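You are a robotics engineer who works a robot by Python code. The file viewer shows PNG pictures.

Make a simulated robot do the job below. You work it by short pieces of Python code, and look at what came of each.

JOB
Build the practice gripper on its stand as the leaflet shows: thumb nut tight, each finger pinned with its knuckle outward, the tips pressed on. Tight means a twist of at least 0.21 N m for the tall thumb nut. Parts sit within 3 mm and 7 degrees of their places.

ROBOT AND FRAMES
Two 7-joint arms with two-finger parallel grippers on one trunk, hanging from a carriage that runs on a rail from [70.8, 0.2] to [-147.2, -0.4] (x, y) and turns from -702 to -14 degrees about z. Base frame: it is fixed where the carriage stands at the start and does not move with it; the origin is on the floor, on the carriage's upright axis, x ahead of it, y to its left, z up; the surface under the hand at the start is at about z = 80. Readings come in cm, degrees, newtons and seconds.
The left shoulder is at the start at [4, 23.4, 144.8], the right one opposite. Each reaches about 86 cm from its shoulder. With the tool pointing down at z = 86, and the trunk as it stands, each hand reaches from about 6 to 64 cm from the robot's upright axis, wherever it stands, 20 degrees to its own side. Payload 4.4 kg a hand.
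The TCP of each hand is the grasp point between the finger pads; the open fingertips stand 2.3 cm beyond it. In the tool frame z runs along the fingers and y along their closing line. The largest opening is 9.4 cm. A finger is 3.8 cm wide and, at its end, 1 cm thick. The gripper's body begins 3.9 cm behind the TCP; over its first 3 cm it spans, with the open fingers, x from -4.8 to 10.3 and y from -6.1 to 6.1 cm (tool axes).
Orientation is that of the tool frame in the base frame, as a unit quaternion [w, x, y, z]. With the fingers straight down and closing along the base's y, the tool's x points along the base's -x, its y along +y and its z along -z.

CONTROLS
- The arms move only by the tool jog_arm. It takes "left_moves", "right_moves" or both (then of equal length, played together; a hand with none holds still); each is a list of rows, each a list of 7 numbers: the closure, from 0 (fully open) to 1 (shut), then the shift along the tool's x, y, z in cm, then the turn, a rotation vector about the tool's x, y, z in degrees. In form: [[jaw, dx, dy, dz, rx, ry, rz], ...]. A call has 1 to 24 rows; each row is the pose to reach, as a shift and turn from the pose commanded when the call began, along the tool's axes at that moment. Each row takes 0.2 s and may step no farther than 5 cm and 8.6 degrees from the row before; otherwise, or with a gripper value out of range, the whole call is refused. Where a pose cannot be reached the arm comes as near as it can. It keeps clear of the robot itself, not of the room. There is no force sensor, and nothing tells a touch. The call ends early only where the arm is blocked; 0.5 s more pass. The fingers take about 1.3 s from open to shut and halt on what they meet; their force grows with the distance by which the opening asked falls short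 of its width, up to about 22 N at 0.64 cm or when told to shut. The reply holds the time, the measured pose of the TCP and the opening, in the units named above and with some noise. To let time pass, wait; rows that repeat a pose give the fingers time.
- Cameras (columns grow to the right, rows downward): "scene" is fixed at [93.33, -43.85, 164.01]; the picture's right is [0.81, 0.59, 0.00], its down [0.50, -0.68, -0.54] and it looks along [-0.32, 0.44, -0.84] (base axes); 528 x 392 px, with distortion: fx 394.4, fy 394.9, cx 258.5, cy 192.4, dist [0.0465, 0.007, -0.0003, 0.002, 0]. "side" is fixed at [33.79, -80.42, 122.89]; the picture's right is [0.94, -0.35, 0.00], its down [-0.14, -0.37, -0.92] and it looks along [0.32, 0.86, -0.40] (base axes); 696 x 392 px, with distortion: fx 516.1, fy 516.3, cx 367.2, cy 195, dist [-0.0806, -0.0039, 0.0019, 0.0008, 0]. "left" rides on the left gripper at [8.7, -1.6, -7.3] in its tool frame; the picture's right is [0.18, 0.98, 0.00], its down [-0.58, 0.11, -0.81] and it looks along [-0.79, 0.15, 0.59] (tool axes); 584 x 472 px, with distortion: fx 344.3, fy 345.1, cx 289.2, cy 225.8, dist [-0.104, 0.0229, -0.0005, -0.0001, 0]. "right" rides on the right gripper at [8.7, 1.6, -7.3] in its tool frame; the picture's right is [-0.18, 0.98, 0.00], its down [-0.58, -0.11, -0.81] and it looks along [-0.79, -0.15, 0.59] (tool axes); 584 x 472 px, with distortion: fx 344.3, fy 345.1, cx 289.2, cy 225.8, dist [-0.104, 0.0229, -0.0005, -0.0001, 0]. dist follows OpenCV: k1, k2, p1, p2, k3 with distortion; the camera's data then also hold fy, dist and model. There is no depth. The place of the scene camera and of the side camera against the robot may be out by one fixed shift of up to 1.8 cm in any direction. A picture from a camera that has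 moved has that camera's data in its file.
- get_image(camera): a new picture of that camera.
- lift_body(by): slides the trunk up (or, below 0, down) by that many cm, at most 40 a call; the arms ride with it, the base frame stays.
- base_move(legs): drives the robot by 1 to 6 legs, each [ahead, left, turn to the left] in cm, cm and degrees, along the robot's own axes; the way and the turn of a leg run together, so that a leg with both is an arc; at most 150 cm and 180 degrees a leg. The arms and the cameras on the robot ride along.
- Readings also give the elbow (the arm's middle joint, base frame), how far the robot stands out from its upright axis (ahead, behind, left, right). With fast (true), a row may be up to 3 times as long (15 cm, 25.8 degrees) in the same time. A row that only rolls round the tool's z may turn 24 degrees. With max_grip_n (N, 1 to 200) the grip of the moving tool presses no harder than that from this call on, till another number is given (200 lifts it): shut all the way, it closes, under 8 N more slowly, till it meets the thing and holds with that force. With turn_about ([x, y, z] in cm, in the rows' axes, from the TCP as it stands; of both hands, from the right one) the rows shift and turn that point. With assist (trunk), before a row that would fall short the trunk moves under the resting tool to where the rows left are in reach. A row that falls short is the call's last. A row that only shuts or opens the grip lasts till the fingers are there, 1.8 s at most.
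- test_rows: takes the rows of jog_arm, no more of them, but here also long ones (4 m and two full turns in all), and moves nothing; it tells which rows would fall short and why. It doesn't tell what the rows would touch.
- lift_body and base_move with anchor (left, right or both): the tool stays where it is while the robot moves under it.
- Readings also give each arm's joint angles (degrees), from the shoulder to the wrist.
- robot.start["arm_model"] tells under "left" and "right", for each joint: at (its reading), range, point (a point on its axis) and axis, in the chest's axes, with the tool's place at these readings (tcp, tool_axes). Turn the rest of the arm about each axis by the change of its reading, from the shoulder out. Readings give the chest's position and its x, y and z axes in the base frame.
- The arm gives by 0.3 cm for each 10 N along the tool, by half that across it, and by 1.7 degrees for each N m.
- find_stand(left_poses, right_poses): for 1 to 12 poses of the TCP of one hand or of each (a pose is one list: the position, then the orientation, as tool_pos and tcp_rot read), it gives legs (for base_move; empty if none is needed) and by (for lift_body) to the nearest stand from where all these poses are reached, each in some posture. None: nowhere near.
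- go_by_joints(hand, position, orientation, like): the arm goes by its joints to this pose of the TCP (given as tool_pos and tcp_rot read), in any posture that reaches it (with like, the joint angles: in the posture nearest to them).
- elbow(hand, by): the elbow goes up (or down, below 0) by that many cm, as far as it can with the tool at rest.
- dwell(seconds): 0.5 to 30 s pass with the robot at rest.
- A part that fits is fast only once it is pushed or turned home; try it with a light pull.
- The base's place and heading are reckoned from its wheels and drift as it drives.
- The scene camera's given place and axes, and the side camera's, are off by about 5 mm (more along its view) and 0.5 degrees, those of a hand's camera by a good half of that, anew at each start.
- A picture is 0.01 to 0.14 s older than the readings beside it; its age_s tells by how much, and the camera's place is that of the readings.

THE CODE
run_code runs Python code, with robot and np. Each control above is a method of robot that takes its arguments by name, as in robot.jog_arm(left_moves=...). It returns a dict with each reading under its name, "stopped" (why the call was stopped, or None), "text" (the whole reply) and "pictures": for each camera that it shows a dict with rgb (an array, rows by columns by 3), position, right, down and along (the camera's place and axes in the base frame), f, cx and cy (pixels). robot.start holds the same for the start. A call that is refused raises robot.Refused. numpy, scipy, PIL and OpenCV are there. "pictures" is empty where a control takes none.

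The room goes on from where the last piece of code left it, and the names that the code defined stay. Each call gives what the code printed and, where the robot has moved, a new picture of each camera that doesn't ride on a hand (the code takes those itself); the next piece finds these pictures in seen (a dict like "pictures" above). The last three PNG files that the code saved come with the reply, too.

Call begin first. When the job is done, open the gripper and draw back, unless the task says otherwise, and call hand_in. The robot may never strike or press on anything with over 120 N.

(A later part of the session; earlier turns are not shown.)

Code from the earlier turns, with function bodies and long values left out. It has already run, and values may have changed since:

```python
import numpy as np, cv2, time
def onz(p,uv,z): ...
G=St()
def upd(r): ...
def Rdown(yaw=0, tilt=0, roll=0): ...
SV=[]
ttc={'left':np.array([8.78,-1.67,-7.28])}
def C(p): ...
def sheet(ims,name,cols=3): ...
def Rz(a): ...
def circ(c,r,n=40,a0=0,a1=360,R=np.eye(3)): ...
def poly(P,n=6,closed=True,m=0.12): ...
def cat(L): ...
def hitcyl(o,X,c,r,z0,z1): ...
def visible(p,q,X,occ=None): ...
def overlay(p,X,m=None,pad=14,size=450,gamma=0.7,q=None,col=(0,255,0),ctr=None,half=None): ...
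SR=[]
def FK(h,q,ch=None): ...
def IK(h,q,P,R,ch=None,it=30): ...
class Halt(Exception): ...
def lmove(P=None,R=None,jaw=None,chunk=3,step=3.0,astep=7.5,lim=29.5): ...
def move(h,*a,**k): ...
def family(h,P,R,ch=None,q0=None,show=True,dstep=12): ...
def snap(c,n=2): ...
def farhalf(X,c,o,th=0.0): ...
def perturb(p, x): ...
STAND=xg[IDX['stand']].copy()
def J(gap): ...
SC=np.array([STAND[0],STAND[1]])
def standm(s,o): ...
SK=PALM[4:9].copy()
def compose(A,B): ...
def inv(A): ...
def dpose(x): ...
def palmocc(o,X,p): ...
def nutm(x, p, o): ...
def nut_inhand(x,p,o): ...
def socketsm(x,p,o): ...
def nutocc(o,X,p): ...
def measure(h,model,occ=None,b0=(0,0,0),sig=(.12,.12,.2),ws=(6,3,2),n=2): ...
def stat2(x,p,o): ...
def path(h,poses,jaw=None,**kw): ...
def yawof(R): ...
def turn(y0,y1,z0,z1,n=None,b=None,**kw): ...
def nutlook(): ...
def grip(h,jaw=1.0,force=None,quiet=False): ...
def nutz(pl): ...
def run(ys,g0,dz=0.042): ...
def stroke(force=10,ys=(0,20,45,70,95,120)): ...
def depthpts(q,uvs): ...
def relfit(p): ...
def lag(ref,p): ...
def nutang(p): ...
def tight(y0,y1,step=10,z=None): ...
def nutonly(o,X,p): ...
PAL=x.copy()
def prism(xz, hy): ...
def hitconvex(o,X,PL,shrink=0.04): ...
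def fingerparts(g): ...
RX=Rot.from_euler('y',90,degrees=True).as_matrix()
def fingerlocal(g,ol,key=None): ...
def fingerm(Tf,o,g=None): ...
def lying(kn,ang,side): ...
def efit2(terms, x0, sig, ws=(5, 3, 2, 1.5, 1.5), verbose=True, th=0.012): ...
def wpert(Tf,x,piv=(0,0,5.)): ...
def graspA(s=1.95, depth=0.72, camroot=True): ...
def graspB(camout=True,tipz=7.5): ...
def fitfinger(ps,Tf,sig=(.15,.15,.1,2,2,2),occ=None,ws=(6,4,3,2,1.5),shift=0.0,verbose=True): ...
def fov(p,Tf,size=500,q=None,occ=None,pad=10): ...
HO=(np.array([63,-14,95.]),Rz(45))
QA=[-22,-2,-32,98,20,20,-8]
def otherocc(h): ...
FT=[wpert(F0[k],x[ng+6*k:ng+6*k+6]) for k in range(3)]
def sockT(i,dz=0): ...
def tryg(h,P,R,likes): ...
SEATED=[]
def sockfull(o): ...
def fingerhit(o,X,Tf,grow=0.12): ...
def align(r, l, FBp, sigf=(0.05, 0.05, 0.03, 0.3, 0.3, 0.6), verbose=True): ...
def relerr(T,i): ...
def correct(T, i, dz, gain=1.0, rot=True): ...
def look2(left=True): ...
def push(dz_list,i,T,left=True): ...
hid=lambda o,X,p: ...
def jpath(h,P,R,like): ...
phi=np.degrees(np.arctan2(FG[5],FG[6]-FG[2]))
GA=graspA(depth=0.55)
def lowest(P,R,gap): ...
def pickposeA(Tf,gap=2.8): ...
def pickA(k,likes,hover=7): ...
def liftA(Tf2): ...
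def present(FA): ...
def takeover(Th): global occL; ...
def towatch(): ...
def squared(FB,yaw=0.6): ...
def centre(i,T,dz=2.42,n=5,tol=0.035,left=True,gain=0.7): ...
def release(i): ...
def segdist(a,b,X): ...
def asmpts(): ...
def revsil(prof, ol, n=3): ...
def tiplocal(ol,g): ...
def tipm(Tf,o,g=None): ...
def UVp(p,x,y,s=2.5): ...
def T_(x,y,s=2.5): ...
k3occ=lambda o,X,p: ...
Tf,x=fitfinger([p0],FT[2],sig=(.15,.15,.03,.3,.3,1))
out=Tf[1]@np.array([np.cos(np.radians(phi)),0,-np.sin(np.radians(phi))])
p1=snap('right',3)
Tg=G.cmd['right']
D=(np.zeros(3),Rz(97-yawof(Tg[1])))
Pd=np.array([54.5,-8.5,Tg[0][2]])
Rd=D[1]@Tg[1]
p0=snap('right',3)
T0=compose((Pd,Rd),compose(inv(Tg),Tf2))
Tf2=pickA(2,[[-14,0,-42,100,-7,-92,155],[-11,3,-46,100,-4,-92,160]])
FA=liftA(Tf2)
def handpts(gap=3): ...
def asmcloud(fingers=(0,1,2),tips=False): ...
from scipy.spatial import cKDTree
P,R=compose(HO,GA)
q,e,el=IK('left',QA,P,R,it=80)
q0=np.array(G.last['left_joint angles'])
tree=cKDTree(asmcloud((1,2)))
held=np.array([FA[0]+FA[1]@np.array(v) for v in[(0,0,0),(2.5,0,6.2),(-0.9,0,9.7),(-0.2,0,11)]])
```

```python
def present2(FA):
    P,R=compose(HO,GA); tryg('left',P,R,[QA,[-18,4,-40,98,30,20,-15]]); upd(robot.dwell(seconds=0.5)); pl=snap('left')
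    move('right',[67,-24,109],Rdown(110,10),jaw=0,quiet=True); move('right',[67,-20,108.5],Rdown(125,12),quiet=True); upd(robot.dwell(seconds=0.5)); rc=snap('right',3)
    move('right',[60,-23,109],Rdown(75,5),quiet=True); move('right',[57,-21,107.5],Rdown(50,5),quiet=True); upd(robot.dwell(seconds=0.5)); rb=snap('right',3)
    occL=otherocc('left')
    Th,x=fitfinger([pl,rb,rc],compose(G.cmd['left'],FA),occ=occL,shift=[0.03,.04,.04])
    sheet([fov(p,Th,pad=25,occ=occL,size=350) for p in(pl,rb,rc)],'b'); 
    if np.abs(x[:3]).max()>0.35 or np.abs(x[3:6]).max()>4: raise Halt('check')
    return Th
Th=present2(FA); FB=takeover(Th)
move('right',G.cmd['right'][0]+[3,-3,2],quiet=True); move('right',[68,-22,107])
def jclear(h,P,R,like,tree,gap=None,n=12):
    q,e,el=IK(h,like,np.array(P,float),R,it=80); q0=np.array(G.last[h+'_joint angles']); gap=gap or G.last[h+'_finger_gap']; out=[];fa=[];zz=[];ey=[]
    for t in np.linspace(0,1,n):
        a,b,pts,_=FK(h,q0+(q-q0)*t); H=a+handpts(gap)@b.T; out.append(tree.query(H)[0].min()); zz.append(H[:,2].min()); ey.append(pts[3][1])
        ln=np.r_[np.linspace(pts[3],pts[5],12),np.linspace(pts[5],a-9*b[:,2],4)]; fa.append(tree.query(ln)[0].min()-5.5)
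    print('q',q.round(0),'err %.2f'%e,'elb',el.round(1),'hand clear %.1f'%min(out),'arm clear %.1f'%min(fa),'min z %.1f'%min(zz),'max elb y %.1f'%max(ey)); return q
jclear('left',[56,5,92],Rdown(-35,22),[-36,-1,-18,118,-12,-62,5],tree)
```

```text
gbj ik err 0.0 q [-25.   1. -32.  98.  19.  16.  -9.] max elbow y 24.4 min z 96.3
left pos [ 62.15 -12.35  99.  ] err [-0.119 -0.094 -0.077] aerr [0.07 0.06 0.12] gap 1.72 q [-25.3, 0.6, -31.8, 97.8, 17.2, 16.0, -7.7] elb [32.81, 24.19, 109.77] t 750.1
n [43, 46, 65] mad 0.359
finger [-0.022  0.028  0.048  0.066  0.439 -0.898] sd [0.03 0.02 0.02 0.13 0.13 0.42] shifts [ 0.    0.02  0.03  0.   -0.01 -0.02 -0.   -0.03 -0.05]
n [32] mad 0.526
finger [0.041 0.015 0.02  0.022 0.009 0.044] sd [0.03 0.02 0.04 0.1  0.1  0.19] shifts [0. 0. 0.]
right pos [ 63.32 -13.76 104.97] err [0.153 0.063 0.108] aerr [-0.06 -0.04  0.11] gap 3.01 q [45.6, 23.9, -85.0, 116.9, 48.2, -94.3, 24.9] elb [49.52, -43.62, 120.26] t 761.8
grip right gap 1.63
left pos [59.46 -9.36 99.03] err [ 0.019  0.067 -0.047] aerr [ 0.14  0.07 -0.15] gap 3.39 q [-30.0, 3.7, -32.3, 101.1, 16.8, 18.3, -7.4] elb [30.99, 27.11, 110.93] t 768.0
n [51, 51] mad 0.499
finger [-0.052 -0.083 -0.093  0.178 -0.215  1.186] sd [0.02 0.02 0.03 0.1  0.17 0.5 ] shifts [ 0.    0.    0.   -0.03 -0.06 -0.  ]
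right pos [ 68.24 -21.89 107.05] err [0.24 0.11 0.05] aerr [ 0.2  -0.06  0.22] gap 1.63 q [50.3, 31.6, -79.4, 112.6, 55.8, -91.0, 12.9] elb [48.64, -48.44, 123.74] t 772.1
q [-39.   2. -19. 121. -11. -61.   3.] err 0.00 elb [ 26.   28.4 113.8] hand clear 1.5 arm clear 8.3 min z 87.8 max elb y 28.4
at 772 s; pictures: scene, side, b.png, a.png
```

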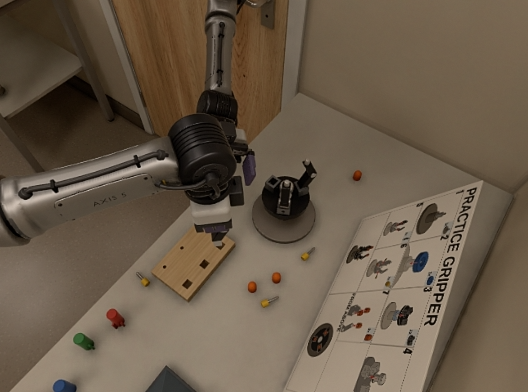

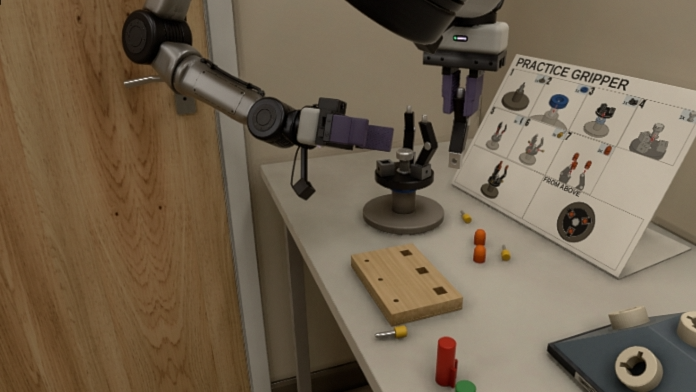

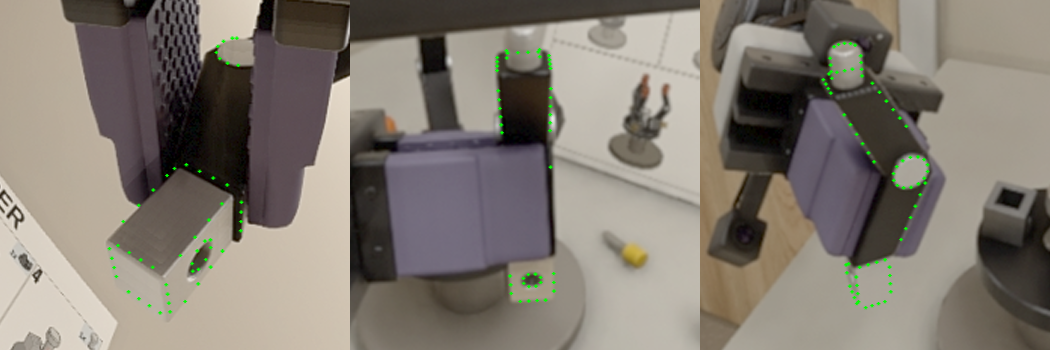

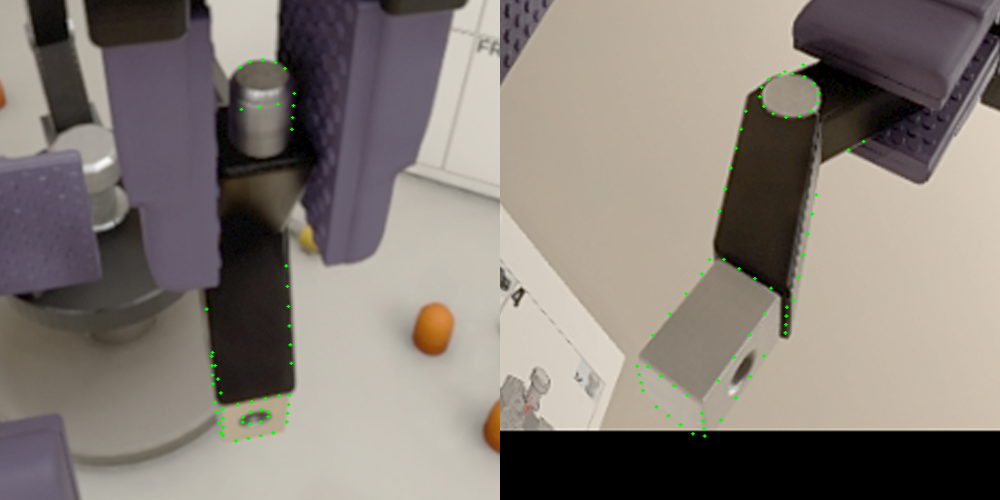

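```python
grip('left',J(2),quiet=True)
jclear('left',[56,5,92],Rdown(-35,22),[-39,-2,-14,120,-12,-60,-2],tree)
tryg('left',[56,5,92],Rdown(-35,22),[[-39,-2,-14,120,-12,-60,-2],[-36,-1,-18,118,-12,-62,5]]); grip('left',0,quiet=True)
FB=squared(FB)
P,R=compose(sockT(0,6.0),inv(FB)); print(P,yawof(R))
move('right',[66,-18,107],Rdown(110)); move('right',[64,-13,107],R); move('right',[64.5,-5,P[2]+1],R); move('right',P,R,step=1.5)
P,R=compose(sockT(0,2.9),inv(FB)); move('right',P,R,step=1.2)
r,l=look2(); T,x,ims=align(r,l,FB); relerr(T,0)
T,ims2,E=centre(0,T); sheet(ims2,'a',2)
```

```text
q [-40.  -2. -16. 121. -11. -60.  -3.] err 0.00 elb [ 24.6  26.2 114.3] hand clear 3.5 arm clear 8.2 min z 87.9 max elb y 27.0
gbj ik err 0.0 q [-40.  -2. -16. 121. -11. -60.  -3.] max elbow y 27.0 min z 92.0
left pos [56.03  4.95 91.87] err [ 0.03 -0.05 -0.13] aerr [-0.07  0.02  0.  ] gap 1.98 q [-40.4, -2.1, -15.6, 121.1, -10.6, -60.2, -2.8] elb [24.2, 26.37, 114.34] t 776.4
in hand [-0.074 -0.025 -0.092] [-0.007 -0.259  1.191]
[ 65.504  -1.611 104.736] 176.63408561283197
right pos [ 66.22 -18.02 106.95] err [ 0.22 -0.02 -0.05] aerr [0.04 0.25 0.2 ] gap 1.63 q [59.1, 28.0, -93.2, 115.7, 57.9, -86.4, -40.9] elb [52.07, -47.55, 127.15] t 780.9
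right pos [ 64.19 -12.83 107.05] err [0.19 0.17 0.05] aerr [-0.09  0.26 -0.07] gap 1.63 q [67.0, 20.2, -105.0, 117.4, 59.8, -81.0, -94.2] elb [57.03, -44.15, 129.92] t 783.1
right pos [ 64.64  -5.   105.82] err [ 0.14  -0.     0.084] aerr [-0.21  0.26 -0.19] gap 1.63 q [63.8, 7.9, -104.8, 109.7, 59.1, -83.1, -89.4] elb [60.03, -37.01, 127.64] t 784.2
right pos [ 65.61  -1.57 104.88] err [0.106 0.041 0.144] aerr [ 0.24 -0.09  0.04] gap 1.63 q [62.4, 2.7, -104.7, 104.0, 58.8, -82.5, -89.7] elb [60.94, -33.17, 127.0] t 785.3
right pos [ 65.59  -1.6  101.67] err [0.086 0.011 0.034] aerr [ 0.24 -0.09  0.04] gap 1.63 q [60.0, 2.4, -106.8, 100.3, 56.3, -79.6, -91.2] elb [60.29, -32.98, 125.32] t 786.2
n [24, 50, 73, 9] mad 0.301
hand [ 0.15  0.04 -0.06  0.   -0.04  0.02] inhand [-0.01 -0.01  0.01 -0.16 -0.27 -0.26] left [-0.03  0.05 -0.09  0.01  0.04  0.06]
root in socket frame [-0.195 -0.015  2.85 ] turn [ 0.14  0.32 -0.24]
root in socket frame [0.081 0.032 2.336] turn [-0.22 -0.18  0.22]
root in socket frame [0.022 0.03  2.432] turn [-0.18 -0.01 -0.01]
at 790 s; pictures: scene, side, a.png
```

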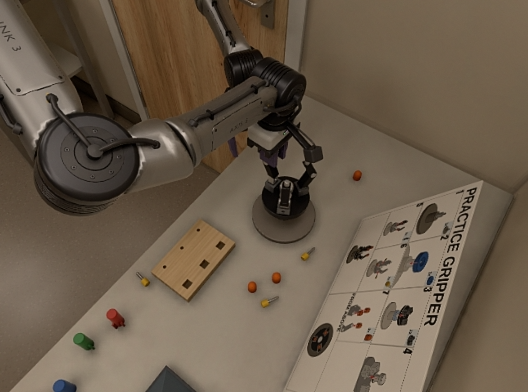

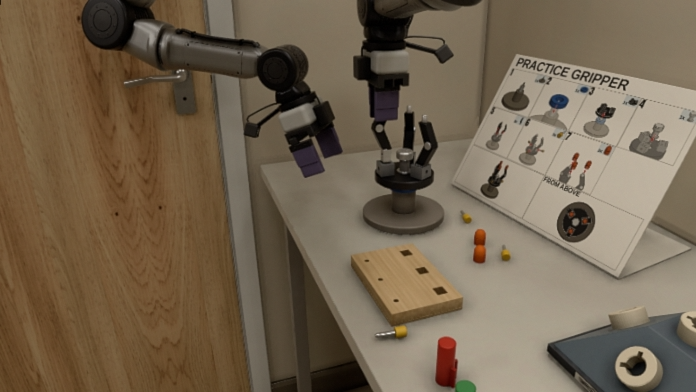

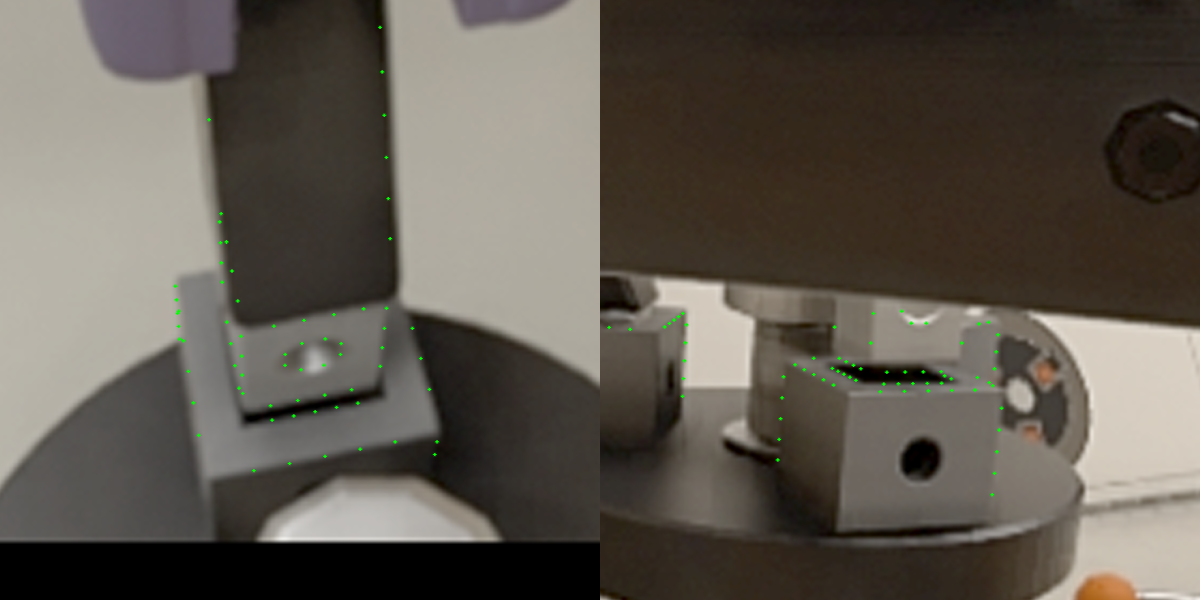

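```python
T,ims,E=push([2.0,1.4,0.7,0.3],0,T)
if E[0][2]<0.4: T,ims,E=push([0.0],0,T)
sheet(ims,'a',2)
```

```text
root in socket frame [0.033 0.016 2.08 ] turn [-0.25 -0.27  0.18]
   asked 2.0 hand dz -0.07 inhand [-0.01  0.    0.03  0.13 -0.03 -0.07]
root in socket frame [-0.006  0.025  1.598] turn [-0.25 -0.28  0.17]
   asked 1.4 hand dz 0.05 inhand [-0.    0.    0.03  0.13 -0.02 -0.09]
HELD UP
at 792 s; pictures: scene, side, a.png
```

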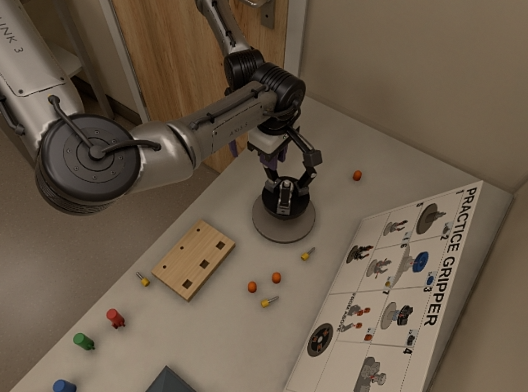

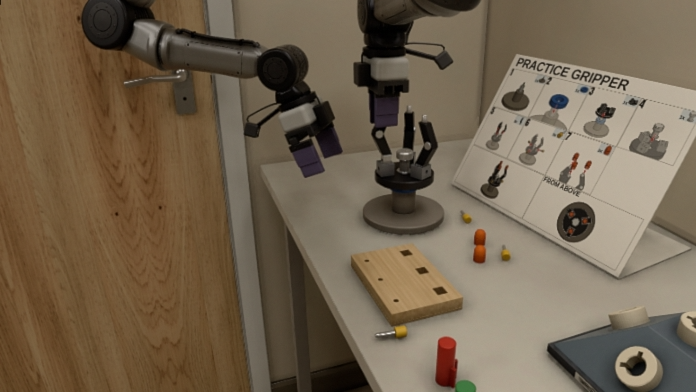

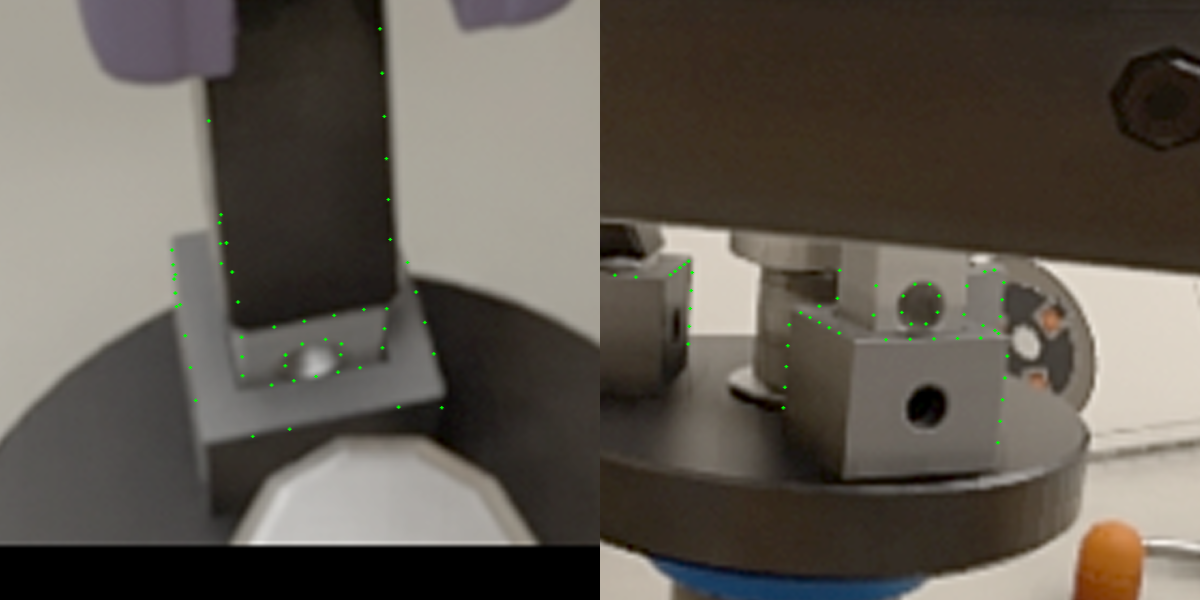

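```python
T,ims,E=push([1.0,0.6],0,T)
if E[0][2]<0.76: T,ims,E=push([0.3,0.0],0,T)
sheet(ims,'a',2)
```

```text
root in socket frame [ 0.045 -0.009  0.933] turn [-0.36 -0.32  0.36]
   asked 1.0 hand dz -0.01 inhand [-0.01  0.02  0.02  0.24  0.02  0.1 ]
root in socket frame [ 0.035 -0.03   0.538] turn [-0.46 -0.29  0.31]
   asked 0.6 hand dz -0.01 inhand [-0.01  0.02  0.02  0.35 -0.03  0.05]
root in socket frame [-0.006 -0.027  0.314] turn [-0.41 -0.11  0.24]
   asked 0.3 hand dz 0.00 inhand [ 0.    0.01  0.03  0.28 -0.2  -0.02]
root in socket frame [-0.026 -0.041  0.074] turn [-0.36  0.18  0.31]
   asked 0.0 hand dz 0.07 inhand [ 0.    0.02  0.01  0.21 -0.49  0.04]
at 797 s; pictures: scene, side, a.png
```

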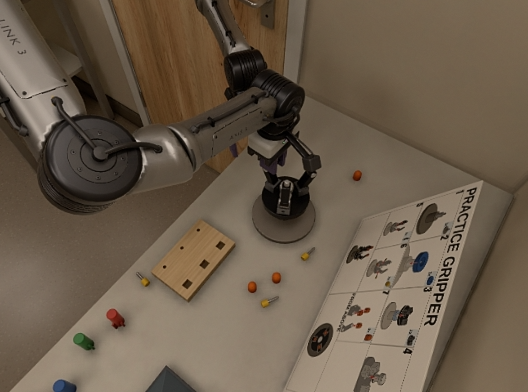

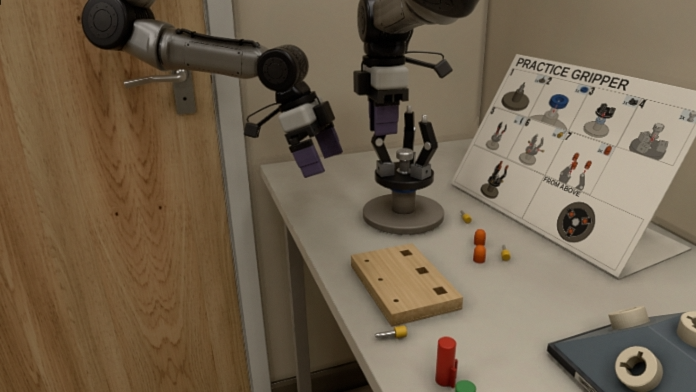

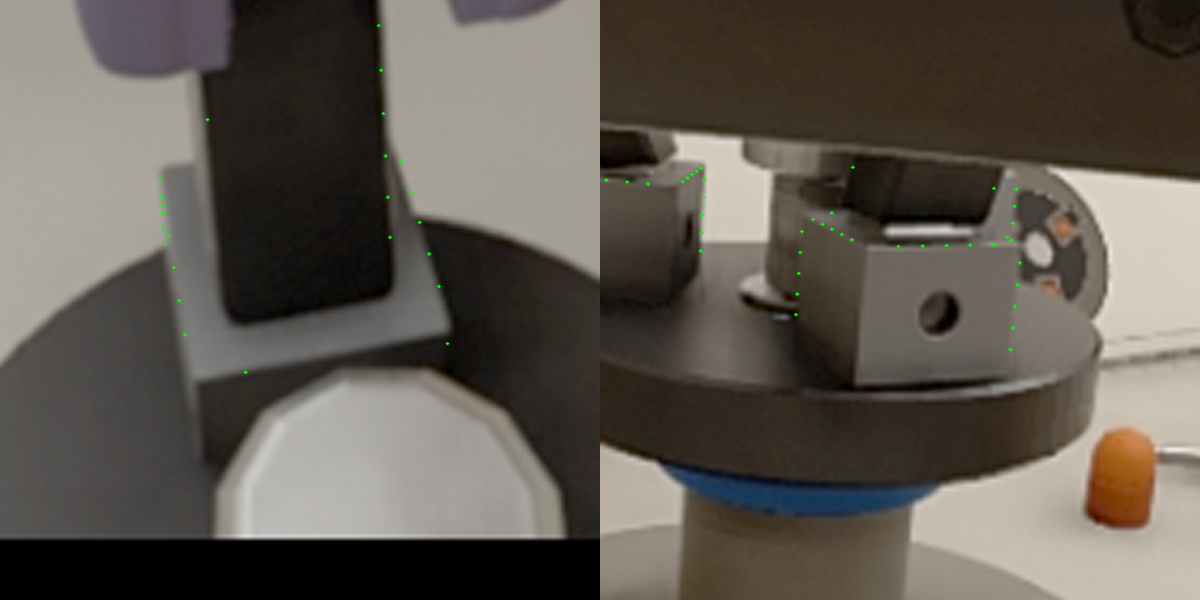

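```python
T,ims,E=push([-0.1],0,T)
release(0)
move('right',[64,-16,108],Rdown(120)); move('right',[62,-34,106],Rdown(60),jaw=0)
l1=snap('left',3)
tree=cKDTree(asmcloud())
jclear('left',[56,-2,88.5],Rdown(-5,42),[-36,-3,-25,112,-30,-45,35],tree)
```

```text
root in socket frame [ 0.043 -0.084 -0.098] turn [-0.39  0.21  0.29]
   asked -0.1 hand dz 0.07 inhand [ 0.    0.02  0.01  0.23 -0.53  0.02]
grip right gap 2.94
right pos [ 65.45  -1.64 106.39] err [ 0.03  -0.014  0.219] aerr [0.11 0.28 0.15] gap 2.94 q [63.4, 3.0, -103.6, 105.6, 60.6, -83.8, -89.8] elb [61.36, -34.01, 127.28] t 801.0
right pos [ 64.04 -16.   108.12] err [0.04 0.   0.12] aerr [ 0.26 -0.02  0.25] gap 2.94 q [59.7, 26.5, -94.7, 120.0, 57.5, -88.0, -45.3] elb [53.08, -46.72, 126.73] t 803.1
right pos [ 62.12 -33.95 106.06] err [0.12 0.05 0.06] aerr [0.1  0.06 0.  ] gap 9.4 q [50.8, 51.9, -82.7, 119.4, 57.4, -81.1, -11.6] elb [38.94, -55.9, 128.88] t 805.2
q [-41. -19. -17. 102. -63. -33.  53.] err 0.00 elb [ 22.   15.8 116.2] hand clear 5.4 arm clear 6.8 min z 85.4 max elb y 26.1
at 805 s; pictures: scene, side
```

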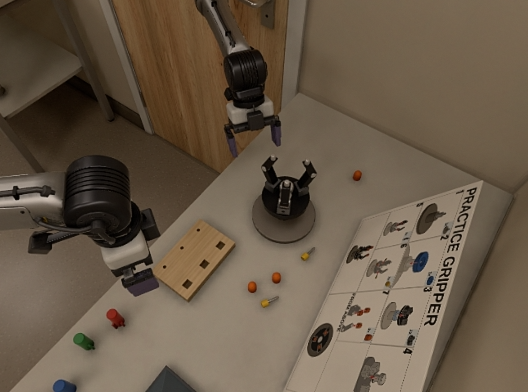

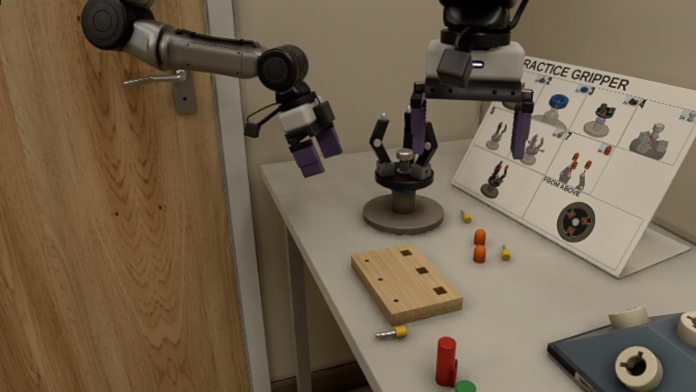

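```python
Rv=Rdown(-10,48); cam=np.r_[PAL[:2],90.1]+Rz(PAL[2])@[21.5,0,0]; Pv=cam-Rv@ttc['left']; print(Pv)
for lk in [[-34,-4,-30,110,-45,-35,50],[-25,3,-42,108,-35,-40,55]]: jclear('left',Pv,Rv,lk,tree)
```

```text
[59.677 -1.114 91.597]
q [-37.  -8. -23. 107. -58. -38.  53.] err 0.00 elb [ 25.   21.6 113.6] hand clear 3.5 arm clear 5.1 min z 87.5 max elb y 26.1
q [-33.   0. -31. 107. -58. -46.  61.] err 0.00 elb [ 28.4  25.6 111.9] hand clear 3.5 arm clear 5.1 min z 87.5 max elb y 26.1
at 805 s; pictures: none, as the robot has not moved
```

```python
tryg('left',Pv,Rv,[[-35,-4,-27,107,-58,-42,57],[-33,0,-31,107,-58,-46,61]]); upd(robot.dwell(seconds=0.5))
l2=snap('left',4)
def seatocc(o,X,p):
    h=np.zeros(len(X),bool)
    for T in SEATED: h|=fingerhit(o,X,T)
    return h
HZ=np.array([90.1,0.31])
def holem(i,o,hz=None):
    hz=HZ if hz is None else hz; P,R=sockT(i); c=P+R@[SK[1],0,0]; c[2]=hz[0]; X,Tn=circ(c,hz[1],16,R=R@RX)
    return X,Tn,np.full(16,(o-c)@R[:,0]/np.linalg.norm(o-c)>0.4)
vs=[l1,l2]; terms=[]
for k,p in enumerate(vs):
    cam_=lambda x,p=p,k=k:perturb(p,x[2+6*k:8+6*k])
    terms+=[(p,lambda x,o:sockfull(o),cam_,range(2+6*k,8+6*k),seatocc),(p,lambda x,o:holem(0,o,x[:2]),cam_,[0,1]+list(range(2+6*k,8+6*k)),None),(p,lambda x,o:standm(STAND,o),cam_,range(2+6*k,8+6*k),lambda o,X,p:hitcyl(o,X,SC,5.3,87.3,89.1)|hitcyl(o,X,SC,2.8,85.9,87.4)|hitcyl(o,X,SC,2.0,81.6,86))]
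x,sd=efit2(terms,np.r_[HZ,np.zeros(12)],np.r_[.2,.05,[.1,.1,.1,.15,.15,.15]*2]); print(x,sd[:2]); HZ=x[:2].copy()
q=perturb(l2,x[8:14]); X,Tn,m=sockfull(q['position']); X=np.r_[X[m&visible(l2,q,X,seatocc)],holem(0,q['position'])[0]]
sheet([overlay(l2,X,q=q,size=700,ctr=[64.7,-1.6,90.5],half=35,gamma=0.5),overlay(l2,X[:1],q=q,size=700,ctr=[64.7,-1.6,89],half=110,gamma=0.6)],'a')
```

```text
gbj ik err 0.0 q [-35.  -4. -27. 107. -58. -42.  57.] max elbow y 26.1 min z 91.0
left pos [59.62 -1.17 91.6 ] err [-0.057 -0.056  0.003] aerr [0.02 0.01 0.08] gap 9.41 q [-36.0, -5.8, -24.9, 107.0, -58.4, -39.9, 55.2] elb [25.65, 22.88, 113.08] t 807.0
n [45, 16, 63, 52, 16, 51] mad 0.292
[90.022  0.332 -0.186  0.048 -0.04  -0.07   0.166 -0.055 -0.125  0.067 -0.081  0.034  0.071  0.033] [0.015 0.008]
at 808 s; pictures: scene, side, a.png
```

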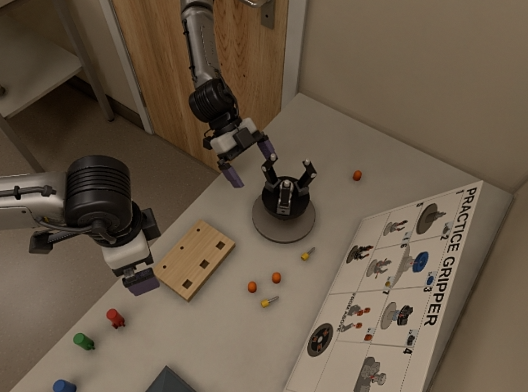

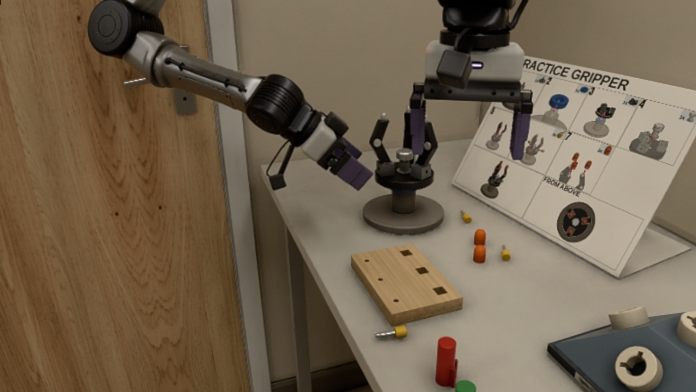

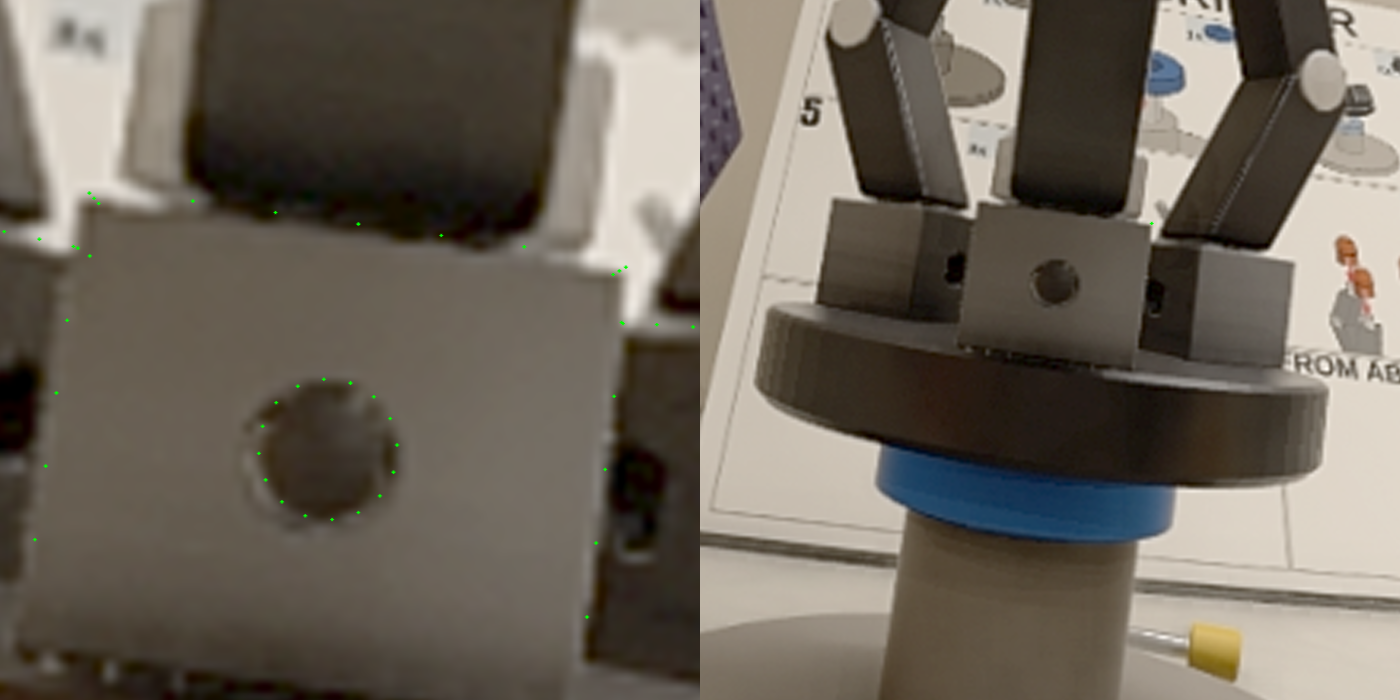

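```python
HZ=np.array([90.0,0.36])
PG=np.array([0.68,1.4,0.29,3.55,3.9,0.18])  # head r, head length, shank r, shank end, total length, tip r
def pinlocal(ol,g):
    hr,hl,sr,se,L,tr=g
    a=revsil([(hr,0.05),(hr,hl-0.05)],ol,6); b=revsil([(sr,hl+0.1),(sr,se)],ol,9); c=revsil([(sr,se),(tr,L)],ol,2)
    Ls=[a[:2],b[:2],c[:2]]; M=[a[2],b[2],c[2]]
    for r,z,s in((hr-0.02,0,-1),(hr-0.02,hl,1),(tr,L,1)):
        l=circ([0,0,z],r,16 if r>0.4 else 10); facing=s*(ol[2]-z)>0; Ls.append(l)
        M.append(farhalf(l[0],[0,0],ol,0.3) if facing else ~farhalf(l[0],[0,0],ol,-0.3))
    X,Tn=cat(Ls); m=np.concatenate(M)
    t=np.linspace(0.5,0.997,200)[None,:,None]; Q=ol+(X-ol)[:,None,:]*t; rr=np.hypot(Q[...,0],Q[...,1])
    m&=~(((rr<hr-0.08)&(Q[...,2]>0.05)&(Q[...,2]<hl-0.05))|((rr<sr-0.06)&(Q[...,2]>hl)&(Q[...,2]<se))).any(1)
    return X,Tn,m
def pinm(Tf,o,g=None):
    P,R=Tf; X,Tn,m=pinlocal(R.T@(o-P),PG if g is None else g); return P+X@R.T,Tn@R.T,m
def axisframe(P,d):
    d=np.array(d,float)/np.linalg.norm(d); x=np.array([0,0,1.])-d*d[2]; x/=np.linalg.norm(x); return np.array(P,float),np.stack([x,np.cross(d,x),d],1)
def pinfrom(h,t):
    d=(t-h)/np.linalg.norm(t-h); return axisframe(h-d*0.7,d)
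h1=onz(*UVp(SV[0],908,302),80.72); t1=onz(*UVp(SV[0],824,293),80.7)
h2=onz(*UVp(SV[7],805,200),80.72); t2=onz(*UVp(SV[7],733,181),80.7)
h3=onz(*UVp(SR[-1],695,290,2),80.72); t3=onz(*UVp(SR[-1],771,306,2),80.7)
print(h1,t1,h2,t2,h3,t3)
PT=[pinfrom(h1,t1),pinfrom(h2,t2),pinfrom(h3,t3)]
use=[(0,SV[0]),(0,SV[1]),(0,SV[2]),(0,SV[8]),(0,SV[10]),(0,SV[14]),(0,SV[15]),(0,SV[16]),(1,SV[1]),(1,SV[7]),(1,SV[14]),(1,SV[15]),(1,SR[0]),(1,SR[2]),(2,SR[-1]),(2,SR[2]),(2,SV[9])]
terms=[]
for i,(k,p) in enumerate(use):
    a=6+6*k; b=24+3*i
    terms.append((p,(lambda x,o,k=k,a=a:pinm(wpert(PT[k],x[a:a+6],(0,0,1.5)),o,x[:6])),(lambda x,p=p,b=b:perturb(p,np.r_[x[b:b+3],0,0,0])),list(range(6))+list(range(a,a+6))+list(range(b,b+3)),None))
x,sd=efit2(terms,np.r_[PG,np.zeros(18+3*len(use))],np.r_[.08,.15,.05,.2,.2,.05,[.2,.2,.06,3,3,3]*3,[.04]*(3*len(use))],ws=(4,3,2,1.5,1.5))
PG=x[:6].copy(); PT=[wpert(PT[k],x[6+6*k:12+6*k],(0,0,1.5)) for k in range(3)]; print(PG,sd[:6])
for T in PT: print(T[0],T[1][:,2],np.degrees(np.arctan2(T[1][1,2],T[1][0,2])))
ims=[]
for i in (2,4,6,11,14):
    p,model,cam,_,_=terms[i]; q=cam(x); X,Tn,m=pinm(PT[use[i][0]],q['position']); ims.append(overlay(p,X,m,q=q,size=340,pad=6))
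sheet(ims,'a',5); upd(robot.dwell(seconds=0.5))
```

```text
[79.378 -8.011 80.72 ] [79.871 -4.787 80.7  ] [ 78.308 -21.795  80.72 ] [ 79.732 -18.923  80.7  ] [ 55.066 -32.923  80.72 ] [ 51.921 -32.661  80.7  ]
n [52, 51, 46, 47, 47, 45, 50, 43, 46, 46, 46, 48, 46, 50, 52, 42, 28] mad 0.221
[0.651 1.322 0.01  3.916 3.902 0.133] [0.005 0.011 0.005 0.024 0.015 0.031]
[79.25  -8.63  80.735] [ 0.2   0.98 -0.02] 78.4705652329549
[ 78.018 -22.34   80.734] [ 0.468  0.884 -0.017] 62.11024783134123
[ 55.789 -33.111  80.781] [-0.991  0.13  -0.037] 172.49764994174126
at 808 s; pictures: scene, side, a.png
```

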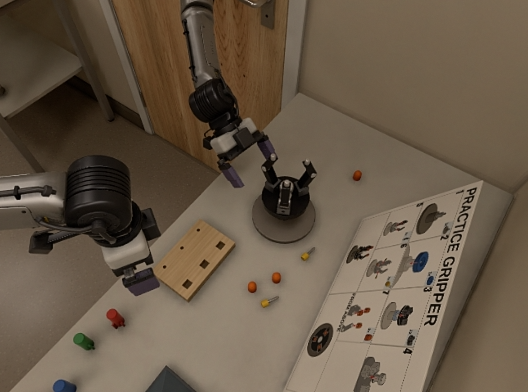

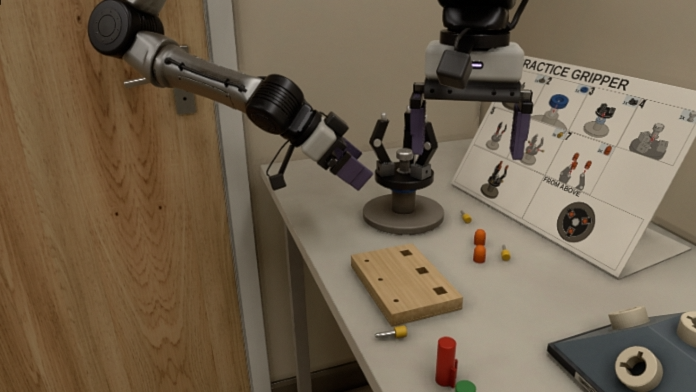

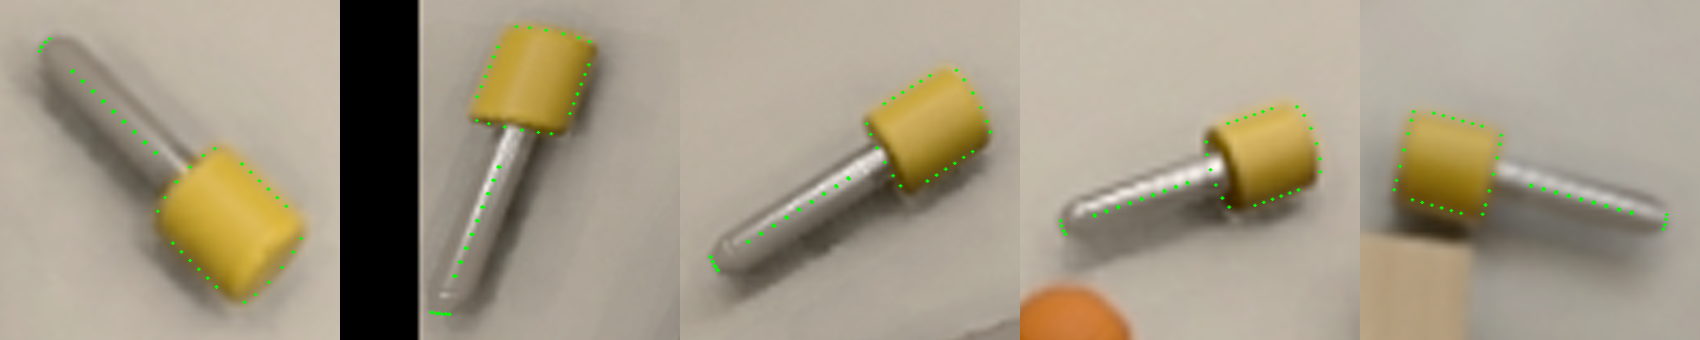

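```python
PG=np.array([0.66,1.33,0.28,3.65,3.9,0.13])
PT=[axisframe(np.r_[T[0][:2],80.72],np.r_[T[1][:2,2],0]) for T in PT]
lk=[-42,-2,-12,124,-5,-56,-18]
grip('left',J(3),quiet=True); jclear('left',[56,9,92],Rdown(-52,22),lk,tree)
tryg('left',[56,9,92],Rdown(-52,22),[lk,[-41,1,-15,124,-6,-57,-14]]); grip('left',0,quiet=True)
def pinpick(Tf,over=0.15,tipz=80.17):
    d=Tf[1][:,2].copy(); d[2]=0; d/=np.linalg.norm(d); R=Rdown(np.degrees(np.arctan2(d[1],d[0])))
    P=Tf[0]+d*(PG[1]-over-1.9); P[2]=tipz+2.3; return P,R
def fitpin(ps,Tf,sig=(.2,.2,.02,.3,.3,4),ws=(5,3,2,1.5,1.5),shift=0.,occ=None,piv=(0,0,0.7),verbose=True):
    terms=[(p,(lambda x,o:pinm(wpert(Tf,x[:6],piv),o)),(lambda x,p=p,i=i:perturb(p,np.r_[x[6+3*i:9+3*i],0,0,0])),list(range(6))+list(range(6+3*i,9+3*i)),occ) for i,p in enumerate(ps)]
    x,sd=efit2(terms,np.zeros(6+3*len(ps)),np.r_[sig,np.repeat(np.ones(len(ps))*shift,3)],ws=ws,verbose=verbose)
    if verbose: print('pin',x[:6],'sd',sd[:6].round(2),'shifts',x[6:].round(2))
    return wpert(Tf,x[:6],piv),x
def pov(p,Tf,size=500,q=None,pad=25,occ=None):
    q=q or C(p); X,Tn,m=pinm(Tf,np.array(q['position'])); return overlay(p,X,m&visible(p,q,X,occ),q=q,size=size,ctr=Tf[0]+Tf[1][:,2]*1.8,half=pad+35,gamma=0.8)
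P,R=pinpick(PT[1])
move('right',[74,-26,98],R); move('right',P+[0,0,6.5]+R[:,0]*1.5,R); upd(robot.dwell(seconds=0.5))
p0=snap('right',3); Tf,x=fitpin([p0],PT[1])
sheet([pov(p0,Tf)],'a')
```

```text
q [-42.   5. -12. 123.   4. -61. -22.] err 0.00 elb [ 25.8  31.3 114.9] hand clear 2.0 arm clear 5.2 min z 87.0 max elb y 31.3
gbj ik err 0.0 q [-42.   5. -12. 123.   4. -61. -22.] max elbow y 31.3 min z 90.2
Traceback (most recent call last):
  File "code96", line 6, in <module>
    tryg('left',[56,9,92],Rdown(-52,22),[lk,[-41,1,-15,124,-6,-57,-14]]); grip('left',0,quiet=True)
    ~~~~^^^^^^^^^^^^^^^^^^^^^^^^^^^^^^^^^^^^^^^^^^^^^^^^^^^^^^^^^^^^^^^^
  File "code72", line 4, in tryg
    try: gbj(h,P,R,lk); return
         ~~~^^^^^^^^^^
  File "code22", line 9, in gbj
    if h=='left' and max(x[2][3][1] for x in path)>max(31,G.last['left_elbow'][1]+.5): raise Halt('elbow')
                                                                                       ^^^^^^^^^^^^^^^^^^^
Halt: elbow
at 810 s; pictures: scene, side
```

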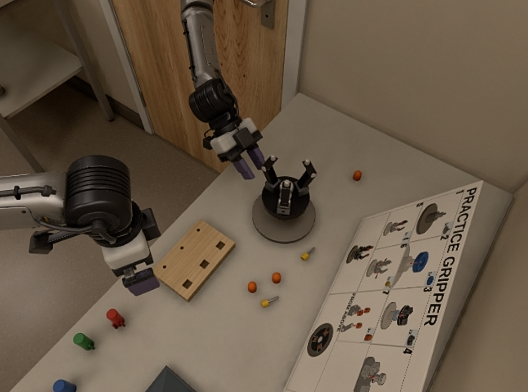

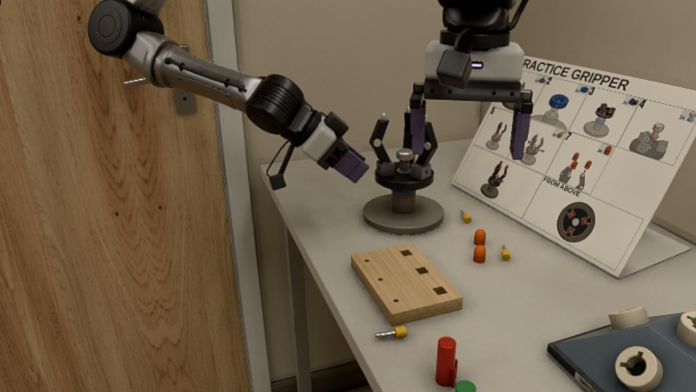

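```python
def tucked(P,R,q2s=(-4.5,-2,1),q0=None):
    L=family('left',np.array(P,float),R,show=False,dstep=3,q0=q0); L=[q for q,el in L if q[2]>-75]
    return [min(L,key=lambda q:abs(q[1]-t)) for t in q2s]
def lgo(P,R,minclear=2.0,q2s=(-4.5,-2,1),q0=None):
    lks=tucked(P,R,q2s,q0); jclear('left',P,R,lks[0],tree)
    if G.jc<minclear: raise Halt('clearance')
    tryg('left',np.array(P,float),R,lks)
def jclear(h,P,R,like,tree,gap=None,n=14):
    q,e,el=IK(h,like,np.array(P,float),R,it=80); q0=np.array(G.last[h+'_joint angles']); gap=gap or G.last[h+'_finger_gap']; out=[];fa=[];zz=[];ey=[]
    for t in np.linspace(0,1,n):
        a,b,pts,_=FK(h,q0+(q-q0)*t); H=a+handpts(gap)@b.T; out.append(tree.query(H)[0].min()); zz.append(H[:,2].min()); ey.append(pts[3][1])
        ln=np.r_[np.linspace(pts[3],pts[5],12),np.linspace(pts[5],a-9*b[:,2],4)]; fa.append(tree.query(ln)[0].min()-5.5)
    G.jc=min(min(out),min(fa),min(zz)-82)
    print('q',q.round(0),'err %.2f'%e,'elb',el.round(1),'hand clear %.1f'%min(out),'arm clear %.1f'%min(fa),'min z %.1f'%min(zz),'max elb y %.1f'%max(ey)); return q
move('left',G.cmd['left'][0]+[-2.5,0,1])
lgo([56,9,92],Rdown(-52,22)); grip('left',0,quiet=True)
def pinpick(Tf,over=0.15,tipz=80.17):
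    d=Tf[1][:,2].copy(); d[2]=0; d/=np.linalg.norm(d); R=Rdown(np.degrees(np.arctan2(d[1],d[0])))
    P=Tf[0]+d*(PG[1]-over-1.9); P[2]=tipz+2.3; return P,R
def fitpin(ps,Tf,sig=(.2,.2,.02,.3,.3,4),ws=(5,3,2,1.5,1.5),shift=0.,occ=None,piv=(0,0,0.7),verbose=True):
    terms=[(p,(lambda x,o:pinm(wpert(Tf,x[:6],piv),o)),(lambda x,p=p,i=i:perturb(p,np.r_[x[6+3*i:9+3*i],0,0,0])),list(range(6))+list(range(6+3*i,9+3*i)),occ) for i,p in enumerate(ps)]
    x,sd=efit2(terms,np.zeros(6+3*len(ps)),np.r_[sig,np.repeat(np.ones(len(ps))*shift,3)],ws=ws,verbose=verbose)
    if verbose: print('pin',x[:6],'sd',sd[:6].round(2),'shifts',x[6:].round(2))
    return wpert(Tf,x[:6],piv),x
def pov(p,Tf,size=500,q=None,pad=25,occ=None):
    q=q or C(p); X,Tn,m=pinm(Tf,np.array(q['position'])); return overlay(p,X,m&visible(p,q,X,occ),q=q,size=size,ctr=Tf[0]+Tf[1][:,2]*1.8,half=pad+35,gamma=0.8)
P,R=pinpick(PT[1])
move('right',[74,-26,98],R); move('right',P+[0,0,6.5]+R[:,0]*1.5,R); upd(robot.dwell(seconds=0.5))
p0=snap('right',3); Tf,x=fitpin([p0],PT[1])
sheet([pov(p0,Tf)],'a')
```

```text
left pos [57.15 -1.01 92.79] err [-0.027  0.104  0.193] aerr [0.02 0.01 0.08] gap 2.96 q [-39.6, -5.9, -26.8, 109.4, -61.8, -40.3, 57.0] elb [24.07, 23.13, 114.49] t 810.8
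q [-43.  -5.  -4. 123.   6. -62. -35.] err 0.00 elb [ 23.   25.6 115.4] hand clear 3.9 arm clear 7.2 min z 87.3 max elb y 25.6
gbj ik err 0.0 q [-43.  -5.  -4. 123.   6. -62. -35.] max elbow y 25.6 min z 90.5
left pos [55.91  9.04 91.99] err [-0.09  0.04 -0.01] aerr [ 0.12  0.25 -0.21] gap 2.96 q [-43.0, -5.0, -4.2, 123.2, 6.0, -62.1, -35.0] elb [23.16, 25.44, 115.35] t 813.3
right pos [ 74.2  -25.94  98.15] err [0.2  0.06 0.15] aerr [-0.04 -0.16 -0.26] gap 9.4 q [50.3, 27.4, -84.2, 89.8, 54.5, -77.5, -17.5] elb [50.14, -46.34, 123.07] t 816.9
right pos [ 77.07 -24.36  88.92] err [ 0.09  -0.058 -0.05 ] aerr [-0.04 -0.16 -0.26] gap 9.4 q [46.6, 16.6, -86.4, 67.2, 53.3, -66.7, -25.1] elb [52.08, -39.91, 119.34] t 818.1
n [41] mad 0.264
pin [-0.068  0.174 -0.002  0.01  -0.006 -0.625] sd [0.02 0.02 0.02 0.28 0.29 0.51] shifts [0. 0. 0.]
at 819 s; pictures: scene, side, a.png
```

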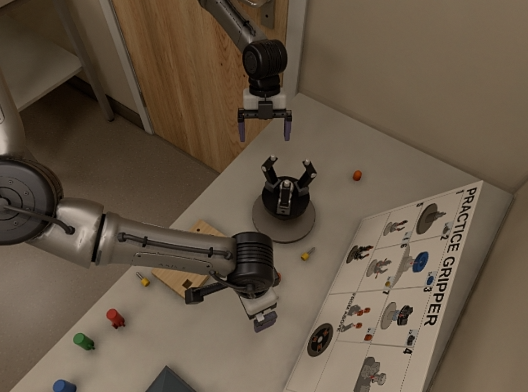

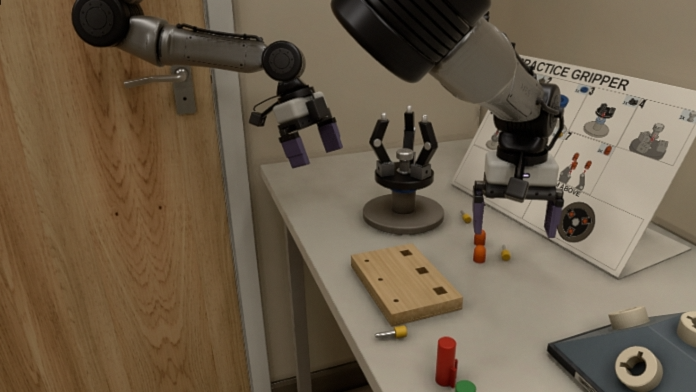

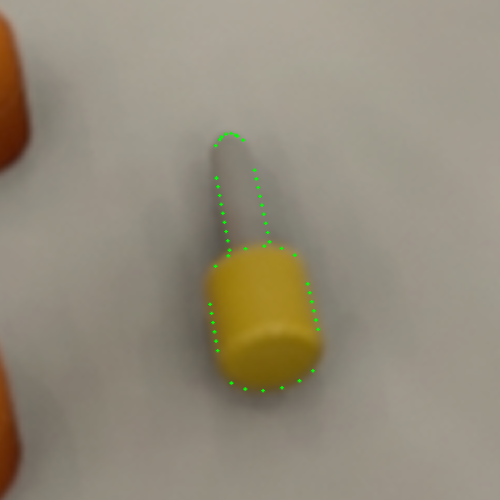

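```python
def pingrab(h,Tf,gap=2.2,off=0.0):
    mv=(lambda P,R,**k:lmove(P,R,**k)) if h=='left' else (lambda P,R,**k:move('right',P,R,**k))
    grip(h,J(gap),quiet=True); P,R=pinpick(Tf); mv(P+[0,0,2.5],R,step=1.5); upd(robot.dwell(seconds=0.5))
    p1=snap(h,3); Tf,x=fitpin([p1],Tf,sig=(.1,.1,.02,.3,.3,2))
    P,R=pinpick(Tf); mv(P,R,step=0.8); upd(robot.dwell(seconds=0.5))
    p2=snap(h,3); Tf2,x=fitpin([p2],Tf,sig=(.1,.1,.03,.3,.3,1))
    return Tf2,[pov(p1,Tf),pov(p2,Tf2)]
Tf2,ims=pingrab('right',Tf); sheet(ims,'a')
```

```text
right pos [ 77.78 -22.66  85.04] err [0.18  0.135 0.07 ] aerr [ 0.12 -0.2  -0.15] gap 2.13 q [44.2, 10.5, -86.3, 55.7, 52.8, -61.9, -28.4] elb [52.9, -35.96, 118.18] t 821.5
n [28] mad 0.325
pin [-0.073 -0.133 -0.008 -0.056  0.031 -0.95 ] sd [0.02 0.02 0.02 0.29 0.3  0.48] shifts [0. 0. 0.]
right pos [ 77.59 -22.8   82.5 ] err [0.083 0.116 0.03 ] aerr [ 0.21 -0.14 -0.12] gap 2.13 q [42.5, 7.6, -85.8, 48.3, 53.1, -58.4, -31.1] elb [52.94, -33.43, 116.98] t 823.1
n [29] mad 0.252
pin [ 0.089 -0.021  0.002 -0.045  0.025 -0.047] sd [0.02 0.03 0.03 0.28 0.29 0.44] shifts [0. 0. 0.]
at 824 s; pictures: scene, side, a.png
```

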